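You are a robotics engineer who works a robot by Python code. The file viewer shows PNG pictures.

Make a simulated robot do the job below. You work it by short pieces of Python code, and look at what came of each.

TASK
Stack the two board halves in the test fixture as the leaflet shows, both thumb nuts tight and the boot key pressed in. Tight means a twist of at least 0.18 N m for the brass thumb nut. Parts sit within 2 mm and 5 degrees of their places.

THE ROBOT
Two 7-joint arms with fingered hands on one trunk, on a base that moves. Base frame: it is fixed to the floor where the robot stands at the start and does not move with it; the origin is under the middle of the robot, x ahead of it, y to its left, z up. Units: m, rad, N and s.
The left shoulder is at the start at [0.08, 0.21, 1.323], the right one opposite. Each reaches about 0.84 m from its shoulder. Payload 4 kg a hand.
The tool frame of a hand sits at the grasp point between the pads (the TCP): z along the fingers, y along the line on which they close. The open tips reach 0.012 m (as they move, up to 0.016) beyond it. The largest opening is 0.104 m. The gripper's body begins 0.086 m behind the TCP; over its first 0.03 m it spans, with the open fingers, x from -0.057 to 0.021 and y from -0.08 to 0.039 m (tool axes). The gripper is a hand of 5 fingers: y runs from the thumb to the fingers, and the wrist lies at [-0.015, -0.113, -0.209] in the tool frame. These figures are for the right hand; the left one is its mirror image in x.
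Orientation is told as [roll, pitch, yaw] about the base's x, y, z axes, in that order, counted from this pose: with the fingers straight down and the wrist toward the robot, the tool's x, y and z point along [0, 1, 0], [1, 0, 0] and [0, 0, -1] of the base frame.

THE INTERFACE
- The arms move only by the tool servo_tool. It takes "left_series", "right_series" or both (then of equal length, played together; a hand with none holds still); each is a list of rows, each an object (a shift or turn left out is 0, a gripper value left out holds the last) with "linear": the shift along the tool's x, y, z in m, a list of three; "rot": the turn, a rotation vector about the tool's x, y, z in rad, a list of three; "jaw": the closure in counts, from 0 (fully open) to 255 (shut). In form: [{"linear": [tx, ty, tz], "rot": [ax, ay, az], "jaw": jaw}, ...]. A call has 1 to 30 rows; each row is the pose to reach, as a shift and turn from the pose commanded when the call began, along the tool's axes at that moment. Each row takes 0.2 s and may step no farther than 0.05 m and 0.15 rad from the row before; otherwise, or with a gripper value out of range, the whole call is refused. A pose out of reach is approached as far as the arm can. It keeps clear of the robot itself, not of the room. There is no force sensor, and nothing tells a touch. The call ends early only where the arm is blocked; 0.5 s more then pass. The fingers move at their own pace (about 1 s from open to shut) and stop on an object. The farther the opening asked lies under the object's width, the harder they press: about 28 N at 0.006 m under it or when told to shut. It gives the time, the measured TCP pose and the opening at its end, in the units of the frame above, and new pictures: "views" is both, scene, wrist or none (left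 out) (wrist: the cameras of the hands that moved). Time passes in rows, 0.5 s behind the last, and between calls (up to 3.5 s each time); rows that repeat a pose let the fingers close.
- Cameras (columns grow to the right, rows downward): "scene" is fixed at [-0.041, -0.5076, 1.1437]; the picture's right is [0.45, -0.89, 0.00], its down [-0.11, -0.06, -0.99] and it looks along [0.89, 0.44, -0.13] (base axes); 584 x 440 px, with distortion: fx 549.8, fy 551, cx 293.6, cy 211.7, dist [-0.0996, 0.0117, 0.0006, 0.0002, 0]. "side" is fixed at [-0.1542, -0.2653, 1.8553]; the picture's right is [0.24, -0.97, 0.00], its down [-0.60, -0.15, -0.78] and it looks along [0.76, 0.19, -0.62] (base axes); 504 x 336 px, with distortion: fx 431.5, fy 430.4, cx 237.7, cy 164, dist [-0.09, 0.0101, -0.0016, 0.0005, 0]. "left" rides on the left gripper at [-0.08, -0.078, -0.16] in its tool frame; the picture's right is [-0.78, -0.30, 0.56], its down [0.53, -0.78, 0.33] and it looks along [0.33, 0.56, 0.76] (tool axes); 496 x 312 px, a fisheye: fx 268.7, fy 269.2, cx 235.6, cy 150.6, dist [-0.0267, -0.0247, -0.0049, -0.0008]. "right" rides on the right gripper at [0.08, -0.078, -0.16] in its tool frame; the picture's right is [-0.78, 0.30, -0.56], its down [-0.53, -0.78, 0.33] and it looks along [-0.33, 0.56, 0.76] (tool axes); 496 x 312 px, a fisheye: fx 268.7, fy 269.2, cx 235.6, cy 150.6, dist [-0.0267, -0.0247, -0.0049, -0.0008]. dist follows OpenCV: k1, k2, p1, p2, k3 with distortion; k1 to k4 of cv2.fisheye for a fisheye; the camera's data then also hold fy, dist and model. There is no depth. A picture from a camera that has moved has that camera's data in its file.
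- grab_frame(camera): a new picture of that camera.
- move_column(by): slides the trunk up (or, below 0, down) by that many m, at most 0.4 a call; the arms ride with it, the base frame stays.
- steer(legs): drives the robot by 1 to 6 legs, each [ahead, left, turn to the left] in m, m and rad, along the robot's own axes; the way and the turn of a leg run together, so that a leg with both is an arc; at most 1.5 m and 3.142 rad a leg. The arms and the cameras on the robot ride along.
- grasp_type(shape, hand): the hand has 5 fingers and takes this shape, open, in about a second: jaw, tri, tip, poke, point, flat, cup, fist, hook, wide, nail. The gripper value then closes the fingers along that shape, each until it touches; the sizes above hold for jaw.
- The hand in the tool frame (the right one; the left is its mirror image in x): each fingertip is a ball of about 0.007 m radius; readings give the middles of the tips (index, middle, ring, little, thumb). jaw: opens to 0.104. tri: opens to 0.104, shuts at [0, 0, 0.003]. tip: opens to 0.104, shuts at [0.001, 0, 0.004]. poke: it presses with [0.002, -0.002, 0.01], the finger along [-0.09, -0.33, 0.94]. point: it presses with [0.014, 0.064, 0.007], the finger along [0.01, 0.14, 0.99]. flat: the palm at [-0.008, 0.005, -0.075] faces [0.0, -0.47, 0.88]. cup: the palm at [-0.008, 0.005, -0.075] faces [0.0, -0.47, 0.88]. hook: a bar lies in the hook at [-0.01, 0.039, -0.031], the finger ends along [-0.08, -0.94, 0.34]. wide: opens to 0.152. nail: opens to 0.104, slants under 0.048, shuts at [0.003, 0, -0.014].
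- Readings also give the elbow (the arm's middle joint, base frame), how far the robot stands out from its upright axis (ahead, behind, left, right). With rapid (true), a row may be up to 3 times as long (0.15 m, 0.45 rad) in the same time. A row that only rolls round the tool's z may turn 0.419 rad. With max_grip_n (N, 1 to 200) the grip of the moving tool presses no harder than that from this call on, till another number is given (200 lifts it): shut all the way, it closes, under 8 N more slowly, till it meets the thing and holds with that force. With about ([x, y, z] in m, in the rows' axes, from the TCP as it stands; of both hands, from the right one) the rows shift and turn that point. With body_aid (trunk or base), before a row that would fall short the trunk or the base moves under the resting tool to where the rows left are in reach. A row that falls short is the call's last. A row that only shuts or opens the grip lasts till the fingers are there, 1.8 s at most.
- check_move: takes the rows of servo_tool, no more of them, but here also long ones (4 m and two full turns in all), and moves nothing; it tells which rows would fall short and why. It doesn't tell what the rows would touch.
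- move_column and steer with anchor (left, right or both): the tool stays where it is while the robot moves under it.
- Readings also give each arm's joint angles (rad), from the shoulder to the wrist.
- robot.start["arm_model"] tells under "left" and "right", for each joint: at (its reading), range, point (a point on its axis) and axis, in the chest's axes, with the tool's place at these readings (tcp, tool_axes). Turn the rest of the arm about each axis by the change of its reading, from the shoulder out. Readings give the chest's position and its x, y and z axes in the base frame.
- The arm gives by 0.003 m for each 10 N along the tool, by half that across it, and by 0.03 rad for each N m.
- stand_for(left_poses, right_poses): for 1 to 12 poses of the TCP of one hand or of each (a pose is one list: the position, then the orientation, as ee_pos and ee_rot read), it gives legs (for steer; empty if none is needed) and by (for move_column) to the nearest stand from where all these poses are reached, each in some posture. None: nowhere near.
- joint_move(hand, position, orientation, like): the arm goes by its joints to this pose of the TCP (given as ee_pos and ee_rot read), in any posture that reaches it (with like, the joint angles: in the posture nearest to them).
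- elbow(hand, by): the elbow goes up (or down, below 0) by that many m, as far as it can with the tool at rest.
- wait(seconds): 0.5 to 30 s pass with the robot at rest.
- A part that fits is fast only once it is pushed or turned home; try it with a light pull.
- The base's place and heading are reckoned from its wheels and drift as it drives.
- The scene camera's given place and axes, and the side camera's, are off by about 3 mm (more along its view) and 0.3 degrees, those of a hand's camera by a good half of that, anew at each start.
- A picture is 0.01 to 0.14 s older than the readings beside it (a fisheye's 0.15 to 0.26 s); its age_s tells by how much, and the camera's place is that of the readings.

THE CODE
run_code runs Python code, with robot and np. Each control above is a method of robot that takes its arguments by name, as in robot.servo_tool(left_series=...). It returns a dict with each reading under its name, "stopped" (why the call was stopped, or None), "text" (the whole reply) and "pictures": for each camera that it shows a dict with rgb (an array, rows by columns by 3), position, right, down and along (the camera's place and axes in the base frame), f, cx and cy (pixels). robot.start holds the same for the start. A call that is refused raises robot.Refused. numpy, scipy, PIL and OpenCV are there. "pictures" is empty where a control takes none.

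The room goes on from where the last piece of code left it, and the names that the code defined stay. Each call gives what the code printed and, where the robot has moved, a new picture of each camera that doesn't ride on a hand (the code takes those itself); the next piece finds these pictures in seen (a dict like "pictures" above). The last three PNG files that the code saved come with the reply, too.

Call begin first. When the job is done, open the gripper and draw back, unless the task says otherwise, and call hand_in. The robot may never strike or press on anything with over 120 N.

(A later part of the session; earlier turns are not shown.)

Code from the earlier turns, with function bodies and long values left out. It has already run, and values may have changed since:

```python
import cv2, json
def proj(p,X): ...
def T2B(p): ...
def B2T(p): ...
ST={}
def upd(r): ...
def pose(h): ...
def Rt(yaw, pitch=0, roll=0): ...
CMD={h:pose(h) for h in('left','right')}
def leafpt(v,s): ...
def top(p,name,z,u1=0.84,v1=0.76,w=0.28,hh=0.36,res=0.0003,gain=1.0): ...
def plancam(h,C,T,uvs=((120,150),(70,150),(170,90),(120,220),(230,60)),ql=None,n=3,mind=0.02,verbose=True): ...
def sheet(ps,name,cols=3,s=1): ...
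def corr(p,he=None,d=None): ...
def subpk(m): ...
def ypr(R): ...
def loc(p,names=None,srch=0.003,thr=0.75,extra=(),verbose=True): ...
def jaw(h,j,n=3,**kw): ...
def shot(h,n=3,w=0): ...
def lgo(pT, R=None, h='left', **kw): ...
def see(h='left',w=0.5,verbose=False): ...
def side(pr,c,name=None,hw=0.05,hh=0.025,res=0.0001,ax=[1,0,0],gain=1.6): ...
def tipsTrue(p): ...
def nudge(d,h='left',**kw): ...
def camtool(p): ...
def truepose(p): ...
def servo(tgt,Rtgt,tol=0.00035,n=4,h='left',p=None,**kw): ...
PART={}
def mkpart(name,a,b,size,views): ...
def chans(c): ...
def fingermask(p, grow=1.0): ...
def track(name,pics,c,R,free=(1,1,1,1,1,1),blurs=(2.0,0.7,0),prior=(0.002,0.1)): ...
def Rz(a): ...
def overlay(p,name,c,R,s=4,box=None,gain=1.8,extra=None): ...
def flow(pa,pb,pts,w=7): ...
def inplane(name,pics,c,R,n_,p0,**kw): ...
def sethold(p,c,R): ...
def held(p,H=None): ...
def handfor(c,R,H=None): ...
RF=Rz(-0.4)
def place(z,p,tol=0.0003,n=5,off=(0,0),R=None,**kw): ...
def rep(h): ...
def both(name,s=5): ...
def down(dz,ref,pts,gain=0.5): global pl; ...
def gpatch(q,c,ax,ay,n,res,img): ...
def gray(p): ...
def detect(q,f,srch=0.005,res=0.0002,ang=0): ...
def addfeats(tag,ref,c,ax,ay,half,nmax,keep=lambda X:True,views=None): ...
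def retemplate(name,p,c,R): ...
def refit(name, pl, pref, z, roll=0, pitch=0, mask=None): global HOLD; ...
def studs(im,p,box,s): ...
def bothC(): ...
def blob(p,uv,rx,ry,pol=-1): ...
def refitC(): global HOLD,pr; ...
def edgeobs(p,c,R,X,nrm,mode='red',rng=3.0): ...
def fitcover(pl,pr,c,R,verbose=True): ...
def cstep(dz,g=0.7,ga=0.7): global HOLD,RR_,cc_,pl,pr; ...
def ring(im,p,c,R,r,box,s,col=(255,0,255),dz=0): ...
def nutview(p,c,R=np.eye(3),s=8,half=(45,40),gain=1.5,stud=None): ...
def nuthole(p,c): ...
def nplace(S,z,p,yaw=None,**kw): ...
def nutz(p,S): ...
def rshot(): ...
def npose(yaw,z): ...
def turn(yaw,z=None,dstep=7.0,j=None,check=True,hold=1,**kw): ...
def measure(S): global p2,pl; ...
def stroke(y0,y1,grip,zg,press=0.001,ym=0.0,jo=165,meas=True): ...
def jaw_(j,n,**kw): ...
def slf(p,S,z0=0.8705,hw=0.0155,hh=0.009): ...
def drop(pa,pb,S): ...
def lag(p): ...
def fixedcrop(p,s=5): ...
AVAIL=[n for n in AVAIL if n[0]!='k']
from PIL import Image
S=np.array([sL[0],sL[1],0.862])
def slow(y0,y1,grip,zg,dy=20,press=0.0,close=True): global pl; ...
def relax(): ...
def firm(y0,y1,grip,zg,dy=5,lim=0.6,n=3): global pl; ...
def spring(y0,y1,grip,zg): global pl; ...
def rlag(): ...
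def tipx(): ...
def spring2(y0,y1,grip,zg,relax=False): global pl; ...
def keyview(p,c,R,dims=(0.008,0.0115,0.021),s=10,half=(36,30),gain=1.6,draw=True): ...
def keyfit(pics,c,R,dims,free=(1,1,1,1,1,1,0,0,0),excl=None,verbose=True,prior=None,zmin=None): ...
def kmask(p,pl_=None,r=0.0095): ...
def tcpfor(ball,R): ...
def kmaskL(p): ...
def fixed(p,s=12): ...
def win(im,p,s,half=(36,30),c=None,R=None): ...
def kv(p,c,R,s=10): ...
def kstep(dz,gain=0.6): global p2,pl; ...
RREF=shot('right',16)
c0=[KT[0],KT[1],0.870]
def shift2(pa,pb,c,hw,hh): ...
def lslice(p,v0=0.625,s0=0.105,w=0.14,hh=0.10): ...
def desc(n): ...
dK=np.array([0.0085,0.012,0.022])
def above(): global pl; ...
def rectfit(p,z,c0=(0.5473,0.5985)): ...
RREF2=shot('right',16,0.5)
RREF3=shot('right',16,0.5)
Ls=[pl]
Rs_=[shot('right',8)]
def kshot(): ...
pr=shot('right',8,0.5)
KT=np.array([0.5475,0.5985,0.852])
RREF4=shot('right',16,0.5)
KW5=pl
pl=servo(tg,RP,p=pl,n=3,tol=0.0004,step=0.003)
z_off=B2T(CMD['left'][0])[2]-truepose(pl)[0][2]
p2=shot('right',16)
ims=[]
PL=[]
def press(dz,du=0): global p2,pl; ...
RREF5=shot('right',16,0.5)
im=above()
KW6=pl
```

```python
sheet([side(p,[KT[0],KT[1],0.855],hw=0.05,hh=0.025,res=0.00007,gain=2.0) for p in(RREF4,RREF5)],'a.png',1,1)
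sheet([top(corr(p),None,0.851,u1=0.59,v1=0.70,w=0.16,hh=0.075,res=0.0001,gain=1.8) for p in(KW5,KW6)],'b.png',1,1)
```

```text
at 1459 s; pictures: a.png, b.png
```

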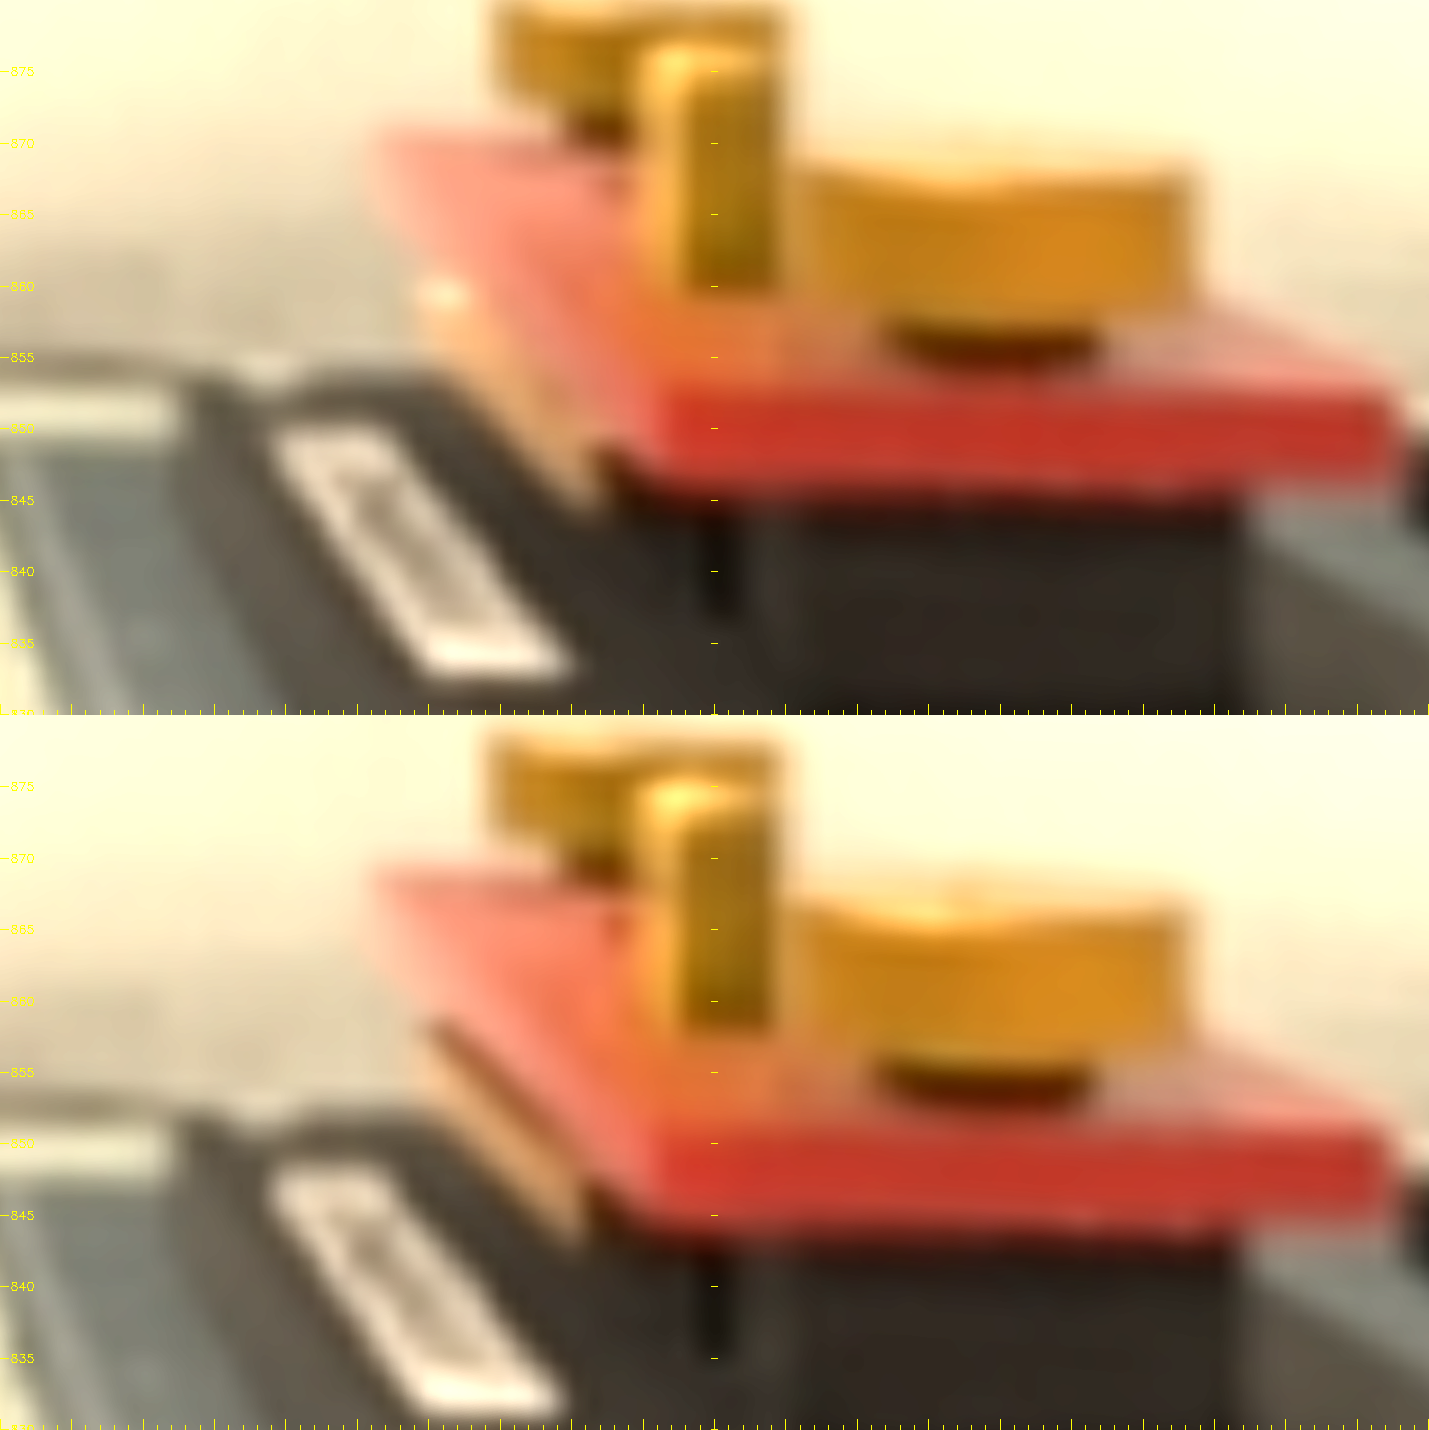

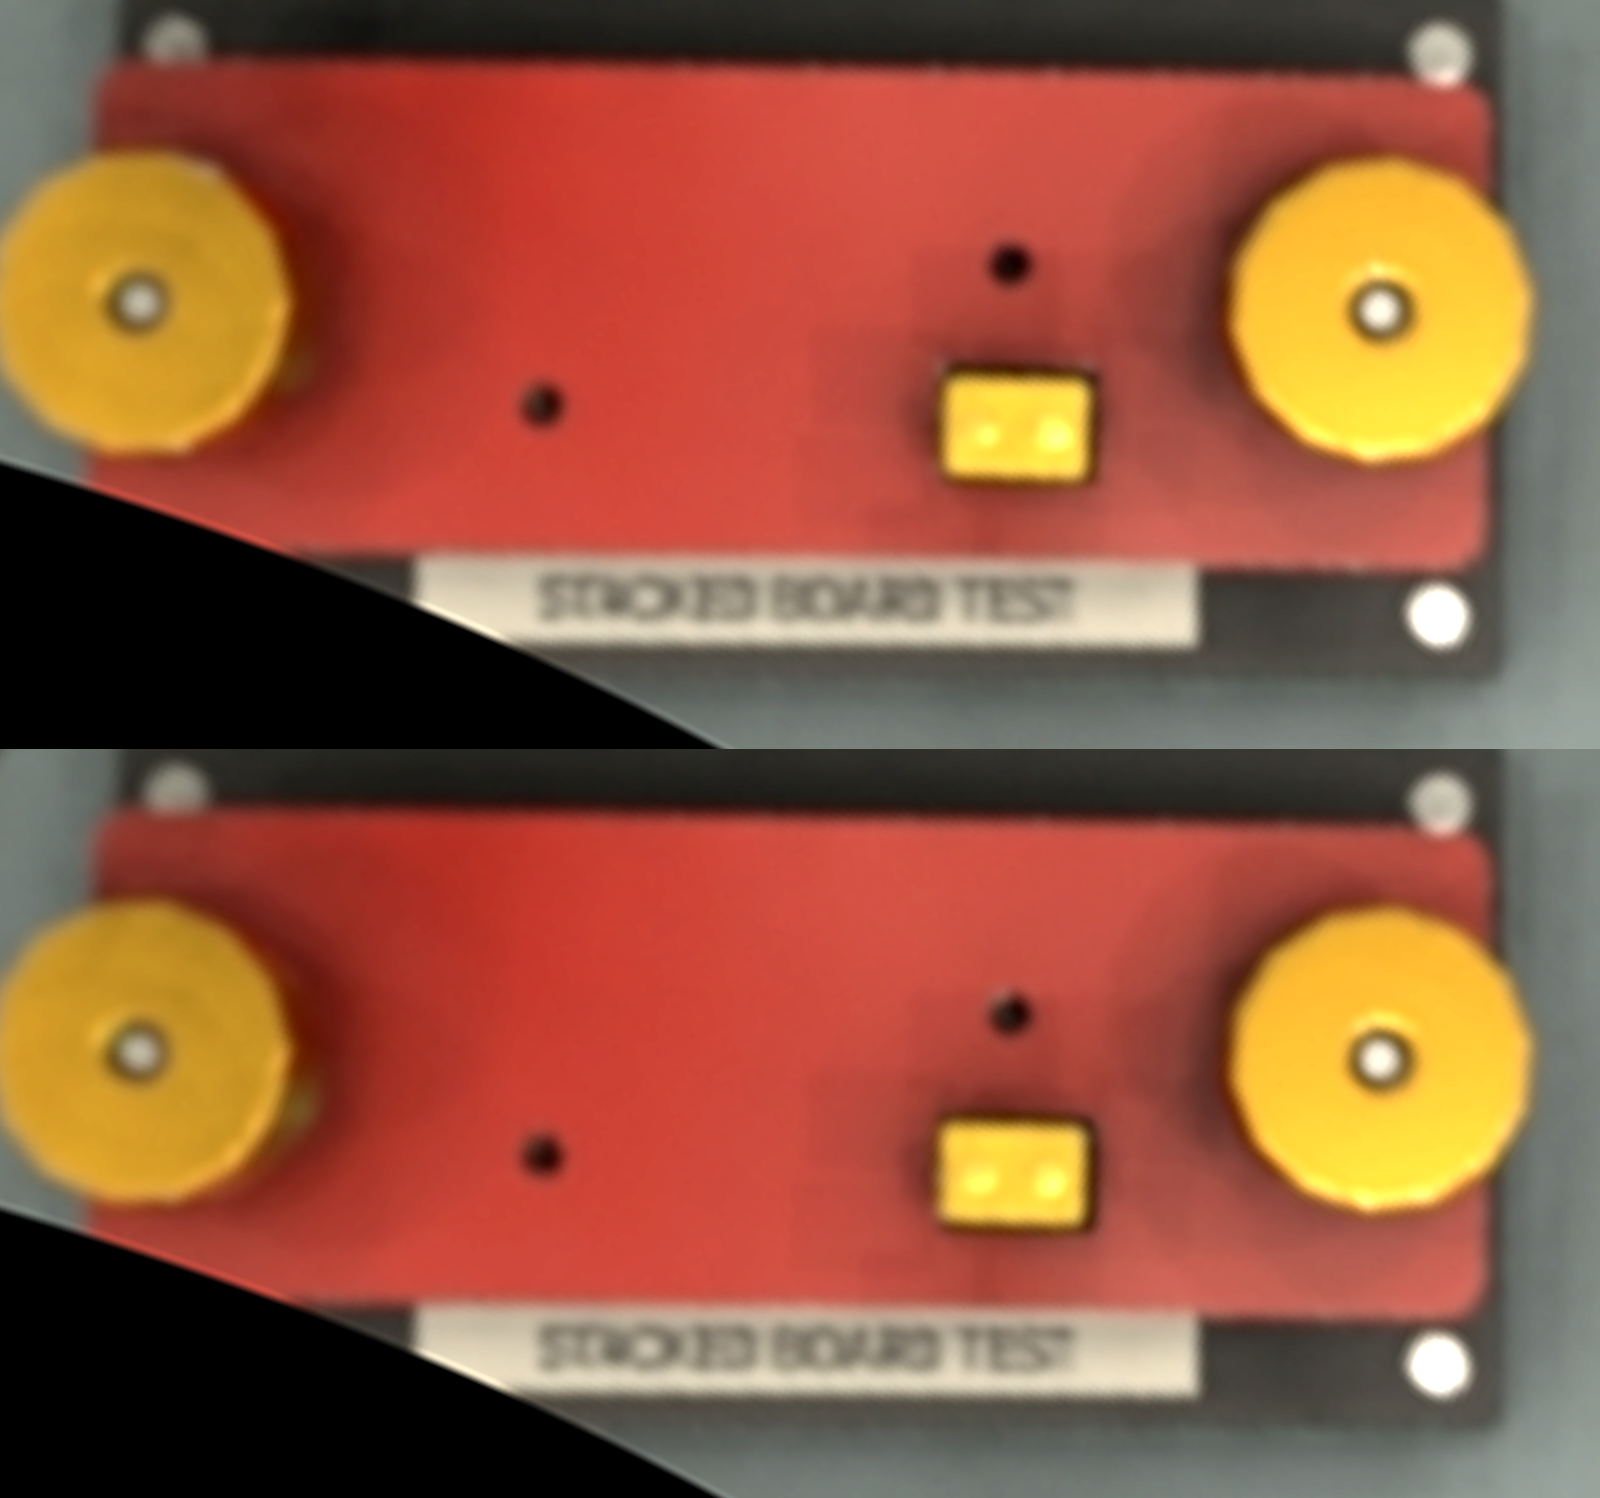

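```python
def pulltest(cKey,grip=1,n=3,du=0.0008):
    global pl,Ls,Rs_
    lgo([0.626,0.676,0.90],step=0.02);lgo([0.555,0.605,0.935],Rt(-1,-2,0),step=0.03)
    if ST['left_shape']!='tip': upd(robot.grasp_type(shape='tip',hand='left'))
    jaw('left',205,5,max_grip_n=grip);RG_=Rt(-1,-2,0)
    pl=see();pl=servo(tcpfor(cKey+[du,0,0.014],RG_),RG_,p=pl,n=2,tol=0.0005,step=0.01)
    pl=servo(tcpfor(cKey+[du,0,-0.0050],RG_),RG_,p=pl,n=2,tol=0.0005,step=0.003)
    nudge([0,0,1.0],step=0.001);pl=see()
    print(((tipsTrue(pl)[[0,4]]-cKey)*1000).round(1))
    Ls=[pl];Rs_=[shot('right',8)]
    jaw('left',255,6,max_grip_n=grip);pl=see();Ls.append(pl);Rs_.append(shot('right',8))
    print(((tipsTrue(pl)[[0,4]]-cKey)*1000).round(1))
    for i in range(n):
        nudge([0,0,0.8],step=0.0004);pl=see();Ls.append(pl);Rs_.append(shot('right',8));print(tipx(),ST['left_finger_gap'])
    for p in Rs_: p['d']=pr['d']
    sheet([keyview(p,cKey,Rz(-1.3),dK,gain=2.4,s=9) for p in Ls],'a.png',3,1)
    sheet([side(p,[KT[0],KT[1],0.872],hw=0.022,hh=0.018,res=0.00007,gain=1.8) for p in Rs_],'b.png',3,1)
pulltest(np.array([0.5474,0.5988,0.8752]))
```

```text
left jaw 205 gap 0.0188 [[-0.0003, 0.0166, 0.0039], [0.0085, -0.0045, -0.0472], [0.0252, -0.0072, -0.0546], [0.0365, -0.0086, -0.0623], [-0.0001, -0.0188, 0.0036]]
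  seen left [553.04 604.6  934.39] [-1.1 -1.9 -0.2] cmd-true [1.96 0.4  0.61]
  seen left [548.11 599.26 891.95] [-1.1 -1.9 -0.1] cmd-true [2.24 0.13 1.36]
  seen left [548.94 599.   893.16] [-0.7 -2.4  0.1] cmd-true [1.68 0.13 0.91]
  seen left [547.55 599.   874.44] [-1.1 -2.1  0. ] cmd-true [2.51 0.13 0.18]
  seen left [548.72 599.19 873.09] [-1.1 -2.1  0.1] cmd-true [ 2.17 -0.06  0.8 ]
  seen left [549.23 598.15 874.65] [-1.1 -2.1  0. ] cmd-true [1.66 0.98 0.24]
[[ 18.5  -1.3  -3.8]
 [-16.8  -0.4  -4.8]]
left jaw 255 gap 0.0 [[-0.0012, 0.0073, 0.0052], [0.0081, -0.0041, -0.0489], [0.0247, -0.007, -0.0569], [0.0353, -0.0081, -0.0624], [0.0001, -0.0096, 0.0034]]
  seen left [549.24 598.18 874.59] [-1.1 -2.1  0. ] cmd-true [1.65 0.95 0.3 ]
[[ 9.3 -2.  -5.5]
 [-7.6 -0.3 -4.4]]
  seen left [549.18 598.53 875.01] [-1.1 -2.1  0. ] cmd-true [1.71 0.6  0.68]
[[-1.2, 7.3, 5.2], [8.1, -4.1, -48.9], [0.1, -10.1, 4.9]] 0.0
  seen left [549.39 598.91 875.09] [-1.1 -2.1 -0. ] cmd-true [1.5  0.22 1.39]
[[-1.2, 7.3, 5.2], [8.1, -4.1, -48.9], [0.1, -10.1, 4.9]] 0.0
  seen left [549.33 599.31 876.79] [-1.1 -2.1  0. ] cmd-true [ 1.57 -0.18  0.49]
[[-1.2, 7.3, 5.2], [8.1, -4.1, -48.9], [0.1, -10.1, 4.9]] 0.0
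at 1479 s; pictures: scene, side, a.png, b.png
```

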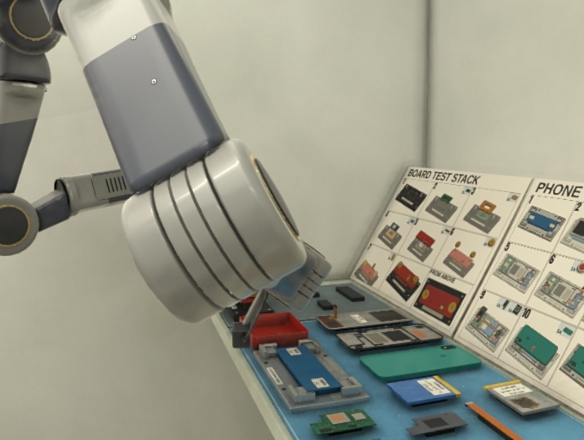

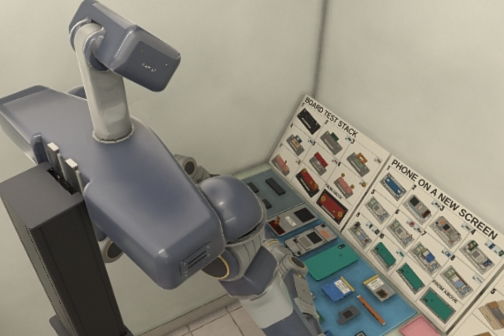

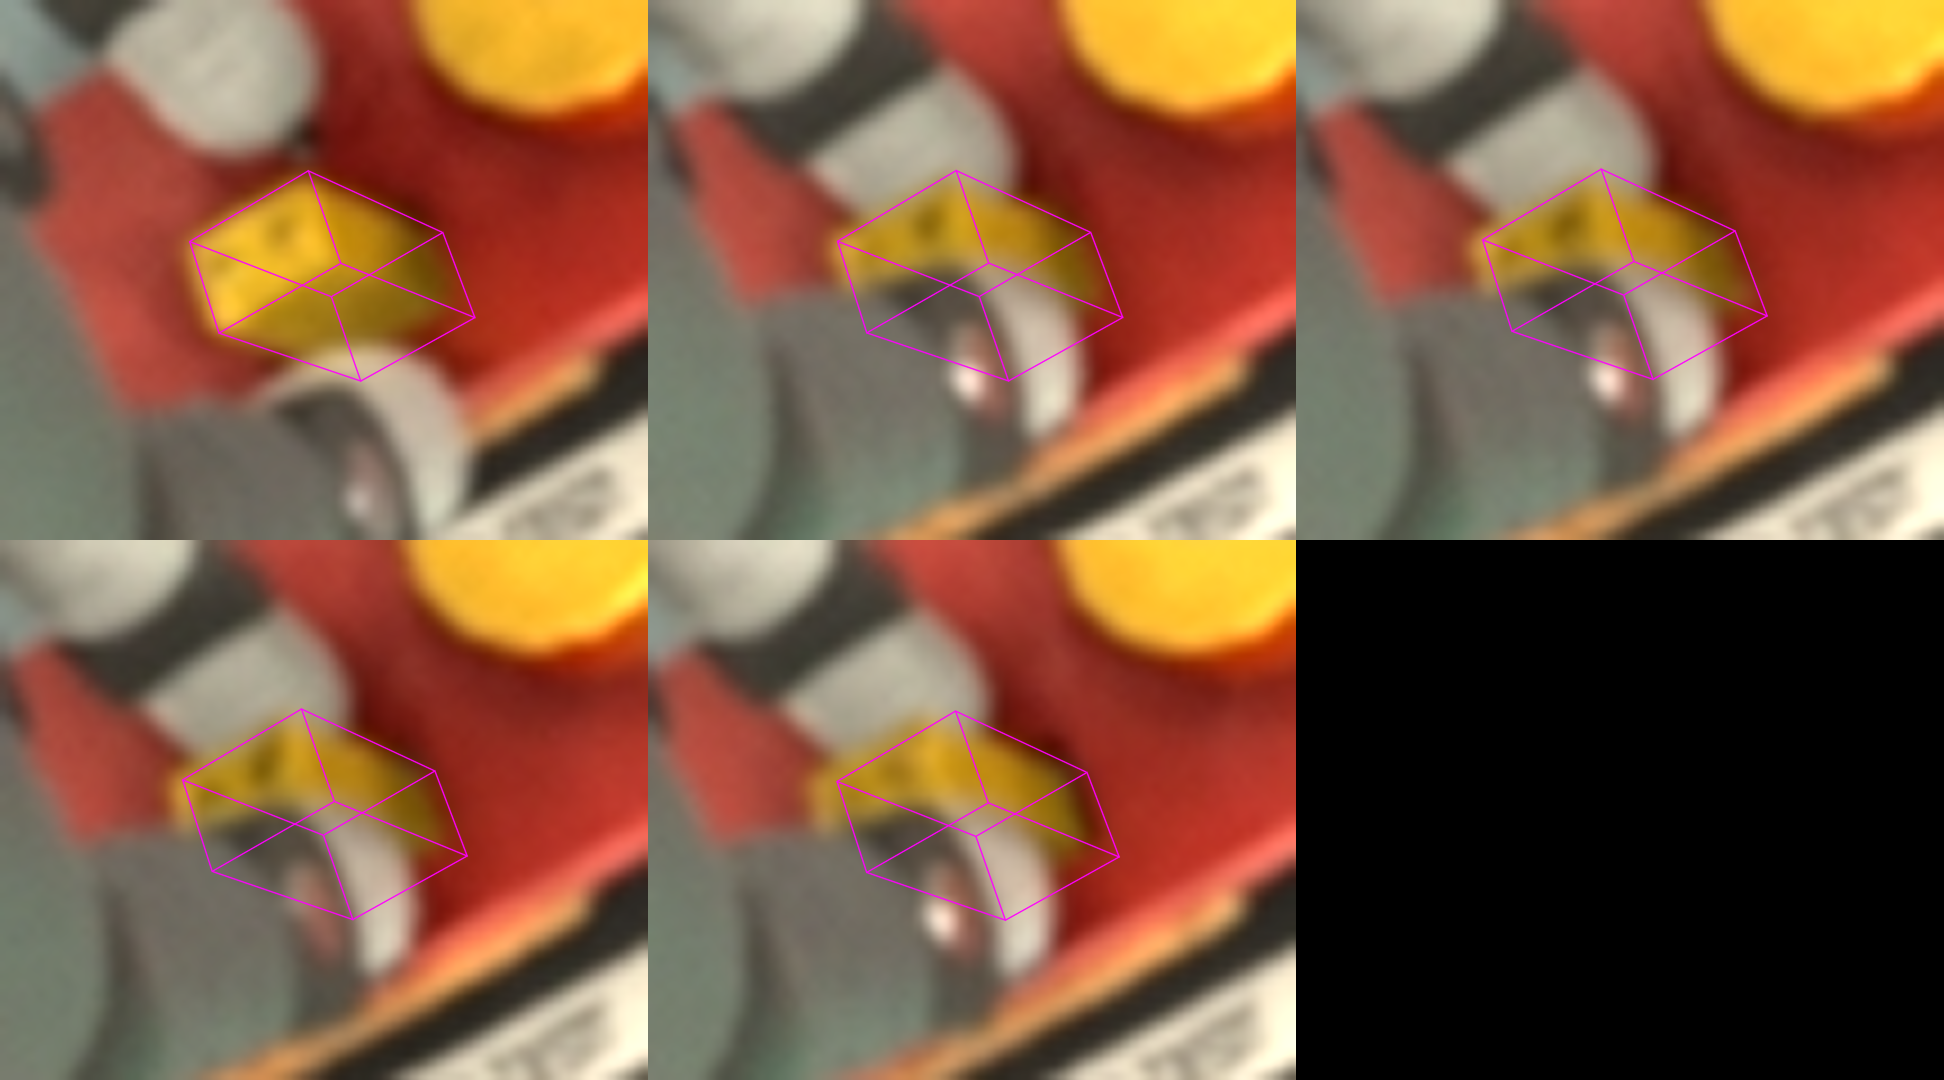

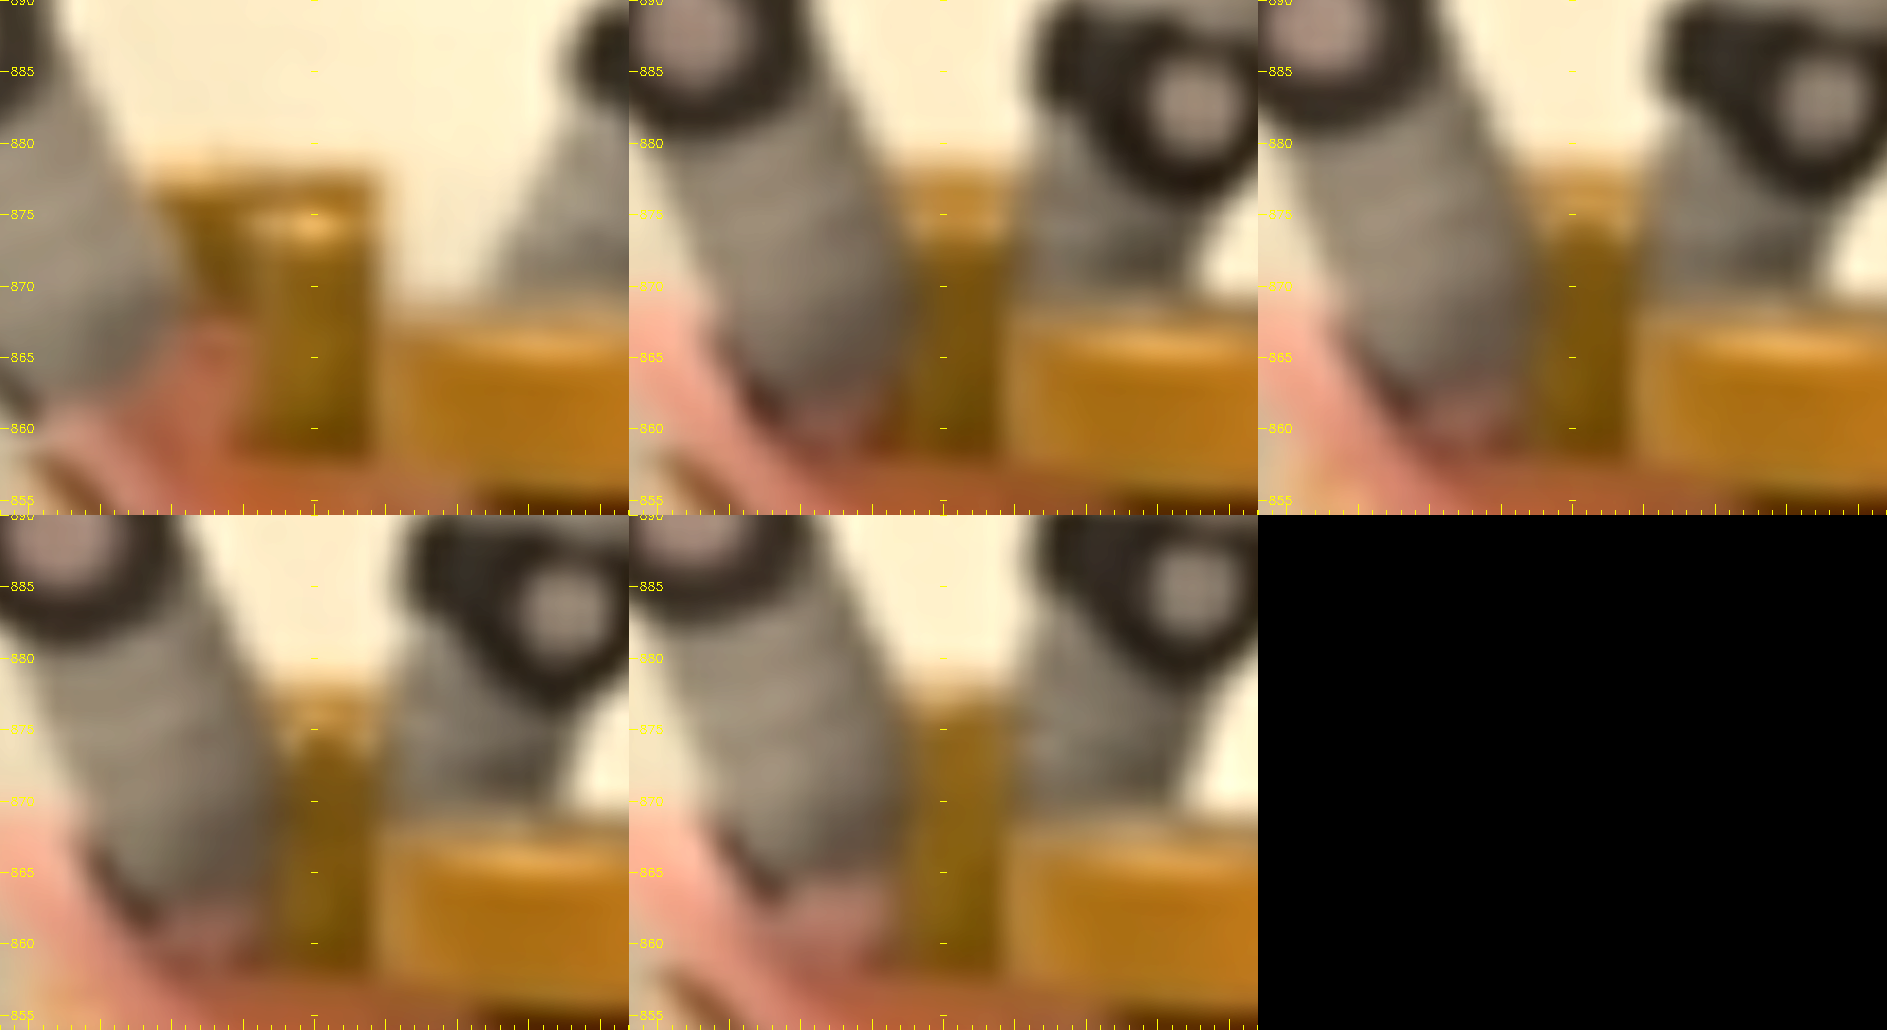

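```python
nudge([0,-0.4,-2.6],step=0.0008);pl=see()
jaw('left',205,5);nudge([0,0,5],step=0.002);nudge([0,0,25],step=0.008)
im=above();KW7=pl
lgo([0.626,0.676,0.90],step=0.02);jaw('left',150,4,max_grip_n=10)
RG_=Rt(0,-2,0);lgo([S[0]+0.002,S[1],0.895],RG_,step=0.02)
pl=see();pl=servo(np.array([S[0]+0.001,S[1],0.8735]),RG_,p=pl,n=3,tol=0.0005,step=0.005)
jaw('left',255,3,max_grip_n=10);pl=see();z_off=B2T(CMD['left'][0])[2]-truepose(pl)[0][2];ims=[]
for i in range(9):
    nudge([0,0,1.2],step=0.0006);pl=shot('left',2,0.5);loc(pl,AVAIL,verbose=False,srch=0.004);t=truepose(pl)[0]
    print('cmd %.1f true %.1f give %.1f'%(B2T(CMD['left'][0])[2]*1000,t[2]*1000,(B2T(CMD['left'][0])[2]-z_off-t[2])*1000),ST['left_finger_gap'],tipx(),ST['chest axes'][2])
    if t[2]>0.8765: break
jaw('left',150,4);nudge([0,0,25],step=0.008)
Image.fromarray(im).save('a.png')
```

```text
seen left [549.17 597.99 874.27] [-1.1 -2.1  0. ] cmd-true [1.72 0.73 0.41]
left jaw 205 gap 0.0216 [[0.0004, 0.017, 0.0036], [0.0079, -0.004, -0.0475], [0.0252, -0.0058, -0.0568], [0.0365, -0.0084, -0.0617], [-0.0003, -0.0181, 0.0031]]
[0.5461 0.6005 1.0176]
  top face at u 547.38 v 599.13 yaw -4.07 size 8.42 x 12.04
left jaw 150 gap 0.0425 [[0.0, 0.0283, 0.0038], [0.0079, -0.004, -0.0475], [0.0252, -0.0058, -0.0568], [0.0365, -0.0084, -0.0617], [0.0005, -0.0289, 0.0031]]
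  seen left [558.78 674.29 894.01] [-0.  -1.9 -0.4] cmd-true [1.15 0.85 0.99]
  seen left [558.01 676.06 873.18] [-0.  -1.9  0.1] cmd-true [ 2.07 -0.05  1.31]
  seen left [559.12 674.81 873.62] [-0.1 -2.   0.1] cmd-true [1.87 0.28 1.19]
left jaw 255 gap 0.0215 [[0.0, 0.0155, 0.0038], [0.0084, -0.0028, -0.0582], [0.0247, -0.005, -0.065], [0.0368, -0.0059, -0.0695], [0.0001, -0.0183, 0.003]]
  seen left [559.05 674.68 873.01] [-0.1 -2.   0. ] cmd-true [1.95 0.42 1.81]
cmd 876.0 true 873.5 give 0.7 0.0215 [[0.0, 15.5, 3.8], [8.4, -2.8, -58.2], [0.1, -18.3, 3.0]] [0.0019, -0.0011, 1.0]
cmd 877.2 true 874.1 give 1.3 0.0213 [[0.0, 15.5, 3.8], [8.4, -2.8, -58.2], [0.1, -18.3, 3.0]] [0.0023, -0.0011, 1.0]
cmd 878.4 true 874.7 give 1.9 0.0212 [[0.0, 15.5, 3.8], [8.4, -2.8, -58.2], [0.1, -18.3, 3.0]] [0.0026, -0.0011, 1.0]
cmd 879.6 true 876.0 give 1.8 0.0211 [[0.0, 15.5, 3.8], [8.4, -2.8, -58.2], [0.0, -18.8, 2.8]] [0.0024, -0.0012, 1.0]
cmd 880.8 true 881.8 give -2.8 0.0157 [[-2.1, 3.5, -0.4], [8.4, -2.8, -58.2], [-0.9, -11.1, 1.1]] [0.001, -0.0006, 1.0]
left jaw 150 gap 0.0438 [[-0.0002, 0.0289, 0.004], [0.0093, -0.004, -0.0476], [0.025, -0.007, -0.0552], [0.0363, -0.0075, -0.062], [0.0001, -0.0288, 0.0031]]
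at 1508 s; pictures: scene, side, a.png
```

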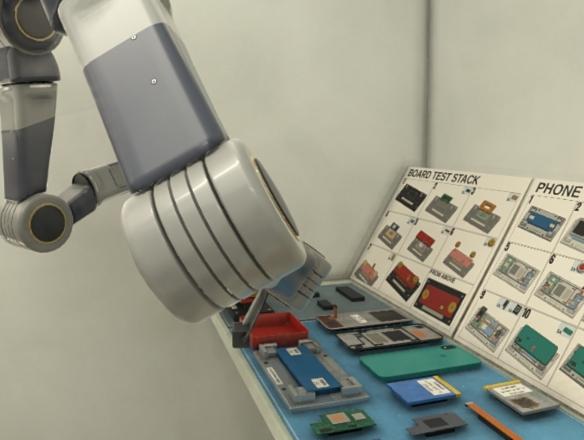

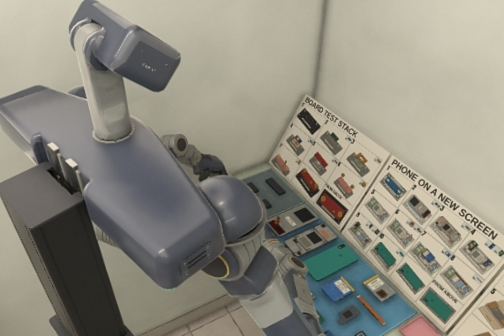

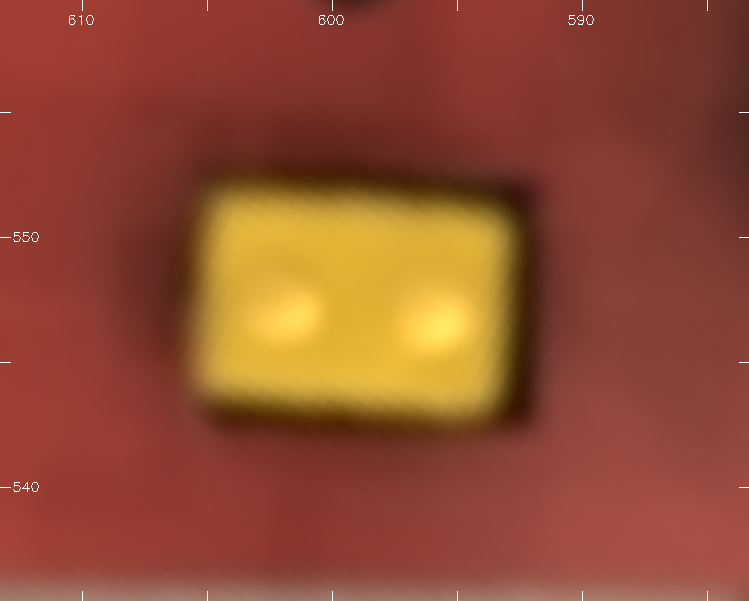

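```python
jaw('left',215,4)
def fuseleaf(P,v0,s0,w,hh,box,name,gain=1.5,res=0.0001):
    def lsl(p):
        xs=np.arange(int(w/res))*res;ys=np.arange(int(hh/res))*res
        G=leafpt(v0,s0)+xs[None,:,None]*np.array([0,-1,0])+ys[:,None,None]*np.array([-0.49,0,-0.872])
        uv=proj(corr(p),T2B(G.reshape(-1,3))).reshape(len(ys),len(xs),2).astype(np.float32);return cv2.remap(p['rgbf'].astype(np.float32),uv[...,0],uv[...,1],cv2.INTER_CUBIC)
    sl=[lsl(p) for p in P];ref=sl[0];x0,y0,x1,y1=box;acc=[]
    for s_ in sl:
        x,y,sc=subpk(cv2.matchTemplate(s_[y0-50:y1+50,x0-50:x1+50,0],ref[y0:y1,x0:x1,0],cv2.TM_CCOEFF_NORMED));W0=np.float32([[1,0,x-50+x0],[0,1,y-50+y0]])
        if sc<0.93: print('skip',sc);continue
        _,W0=cv2.findTransformECC(ref[y0:y1,x0:x1,0].copy(),s_[...,0].copy(),W0,cv2.MOTION_AFFINE,(3,60,1e-5),None,5);Wm=W0.copy();Wm[:,2]=W0[:,2]-W0[:,:2]@[x0,y0]
        w_=cv2.warpAffine(s_,Wm,(ref.shape[1],ref.shape[0]),flags=cv2.INTER_LINEAR|cv2.WARP_INVERSE_MAP,borderMode=cv2.BORDER_REPLICATE);acc.append(w_*ref[y0:y1,x0:x1].mean()/w_[y0:y1,x0:x1].mean())
    L=np.mean(acc,0);L=L+1.3*(L-cv2.GaussianBlur(L,(0,0),9));Image.fromarray(np.clip(L*gain,0,255).astype(np.uint8)).save(name);return L
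def leafshots(pts):
    out=[]
    for pT in pts:
        lgo(pT,Rt(0,0,0),step=0.025,m=-0.02);assert B2T(pose('left')[0])[0]<pT[0]+0.01
        p=shot('left',8,0.5);loc(p,AVAIL,verbose=False,srch=0.004);out.append(p)
    return out
lgo([0.70,0.62,0.93],Rt(0,0,0),step=0.03)
L5=leafshots([[0.825,0.62,0.975],[0.825,0.635,0.972],[0.82,0.648,0.978]])
lgo([0.78,0.55,0.93],step=0.03,m=-0.02)
L9=leafshots([[0.80,0.49,0.91],[0.80,0.505,0.908],[0.795,0.52,0.912]])
lgo([0.72,0.60,0.93],step=0.03,m=-0.02)
F5=fuseleaf(L5,0.625,0.195,0.14,0.10,(330,250,1250,900),'a.png',1.3)
F9=fuseleaf(L9,0.495,0.105,0.14,0.10,(330,250,1250,900),'b.png',1.7)
print(PART['orange']['size'] if 'orange' in PART else list(PART))
```

```text
left jaw 215 gap 0.0139 [[-0.0013, 0.0145, 0.0041], [0.0093, -0.004, -0.0476], [0.0246, -0.0065, -0.0553], [0.0363, -0.0075, -0.062], [-0.0003, -0.016, 0.0035]]
(0.071, 0.046)
at 1523 s; pictures: scene, side, a.png, b.png
```

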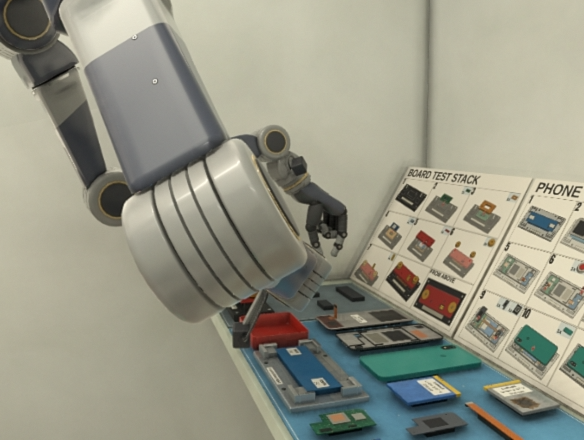

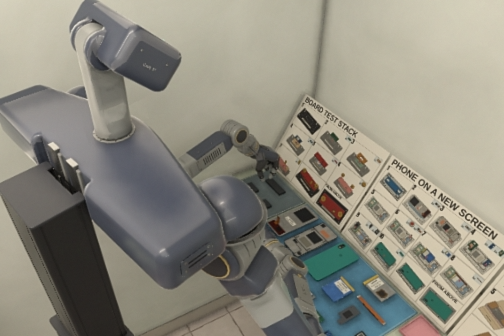

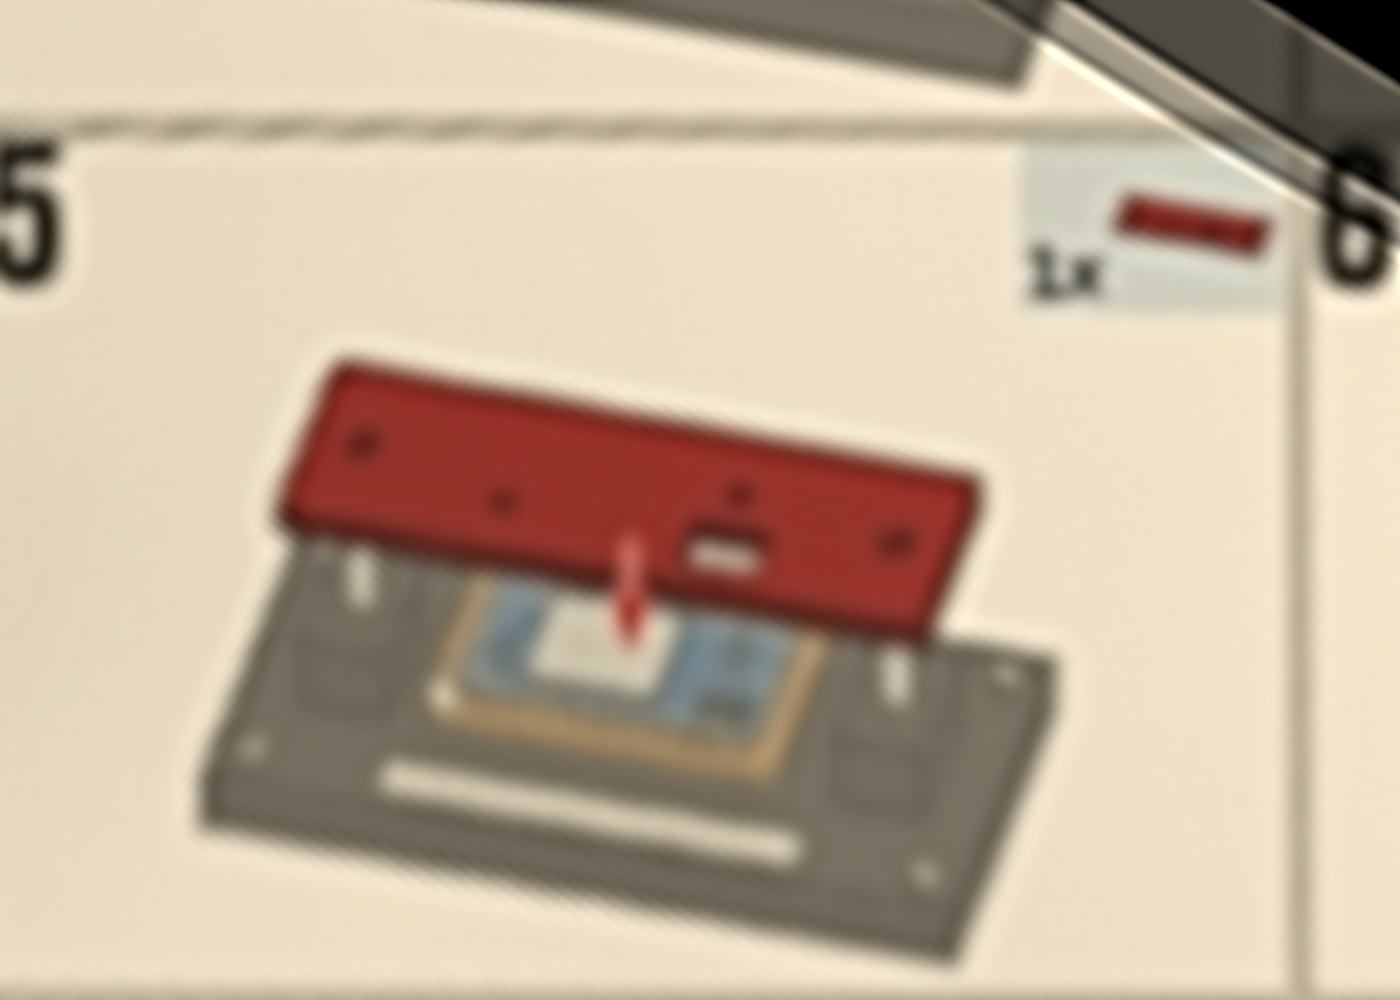

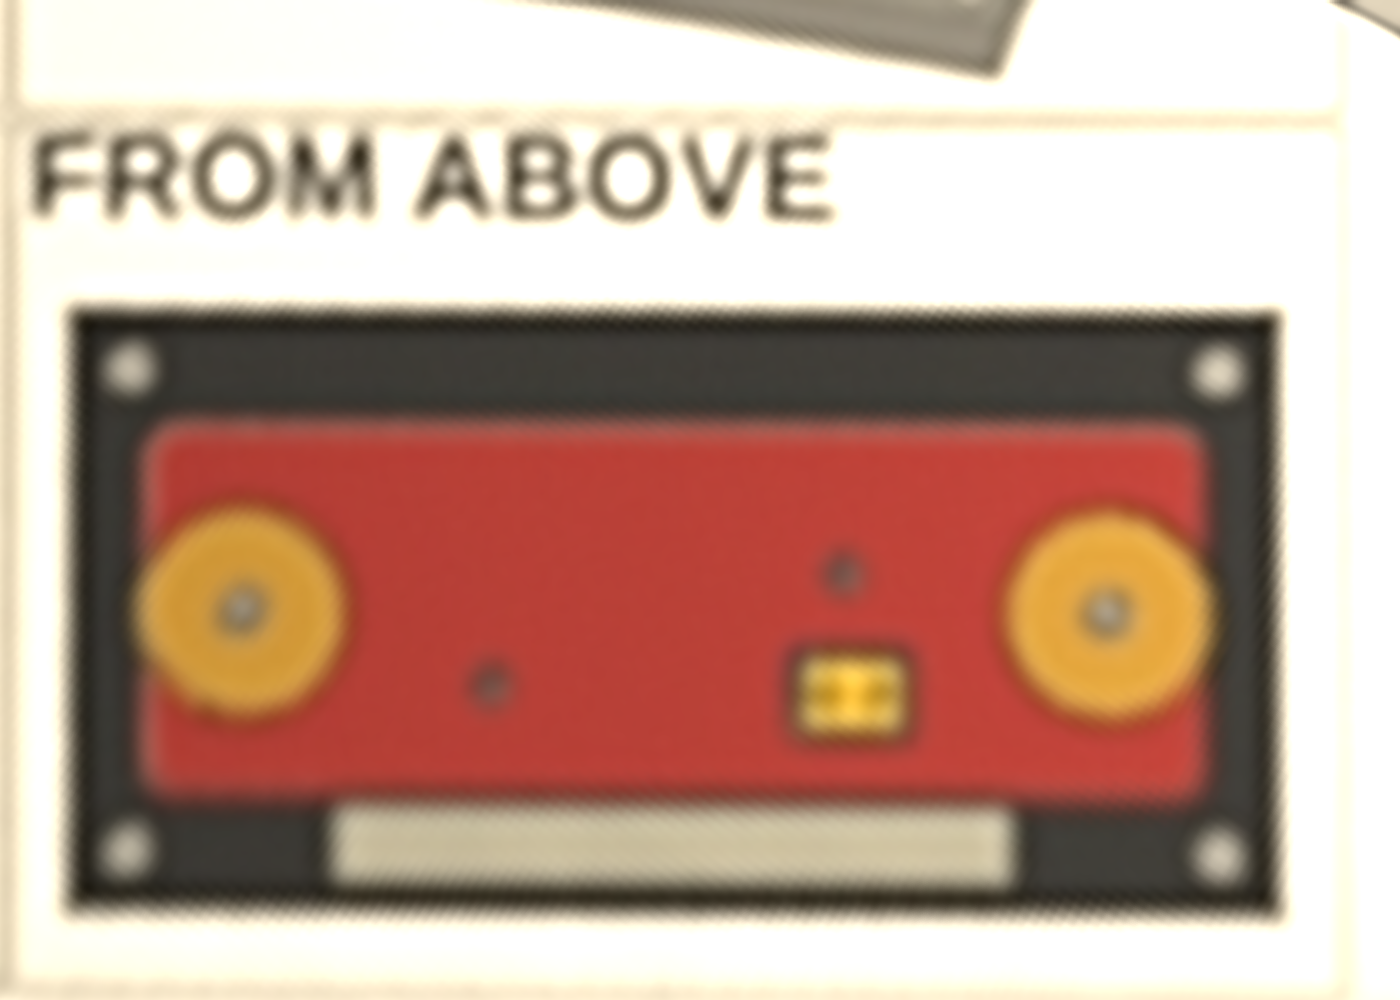

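```python
ps_=[RREF,RREF2,RREF3,RREF4,RREF5]+Rs_+[PL[0][1],PL[-1][1]]
sheet([side(p,[KT[0]-0.012,KT[1],0.852],hw=0.016,hh=0.014,res=0.00007,gain=1.6) for p in ps_],'a.png',4,1)
lgo([0.68,0.66,0.95],step=0.03)
cand=plancam('right',[0.44,0.60,0.875],[0.5576,0.615,0.851],n=4)
cand2=plancam('right',[0.43,0.57,0.87],[0.5576,0.615,0.851],n=4)
```

```text
2.94 [0.5947 0.6207 0.9616] [ 89. -18. -87.] [ 1.55 -0.71 -1.68  0.73 -0.35  0.76 -1.72] (70, 150) [0.028 0.197 0.021]
at 1524 s; pictures: scene, side, a.png
```

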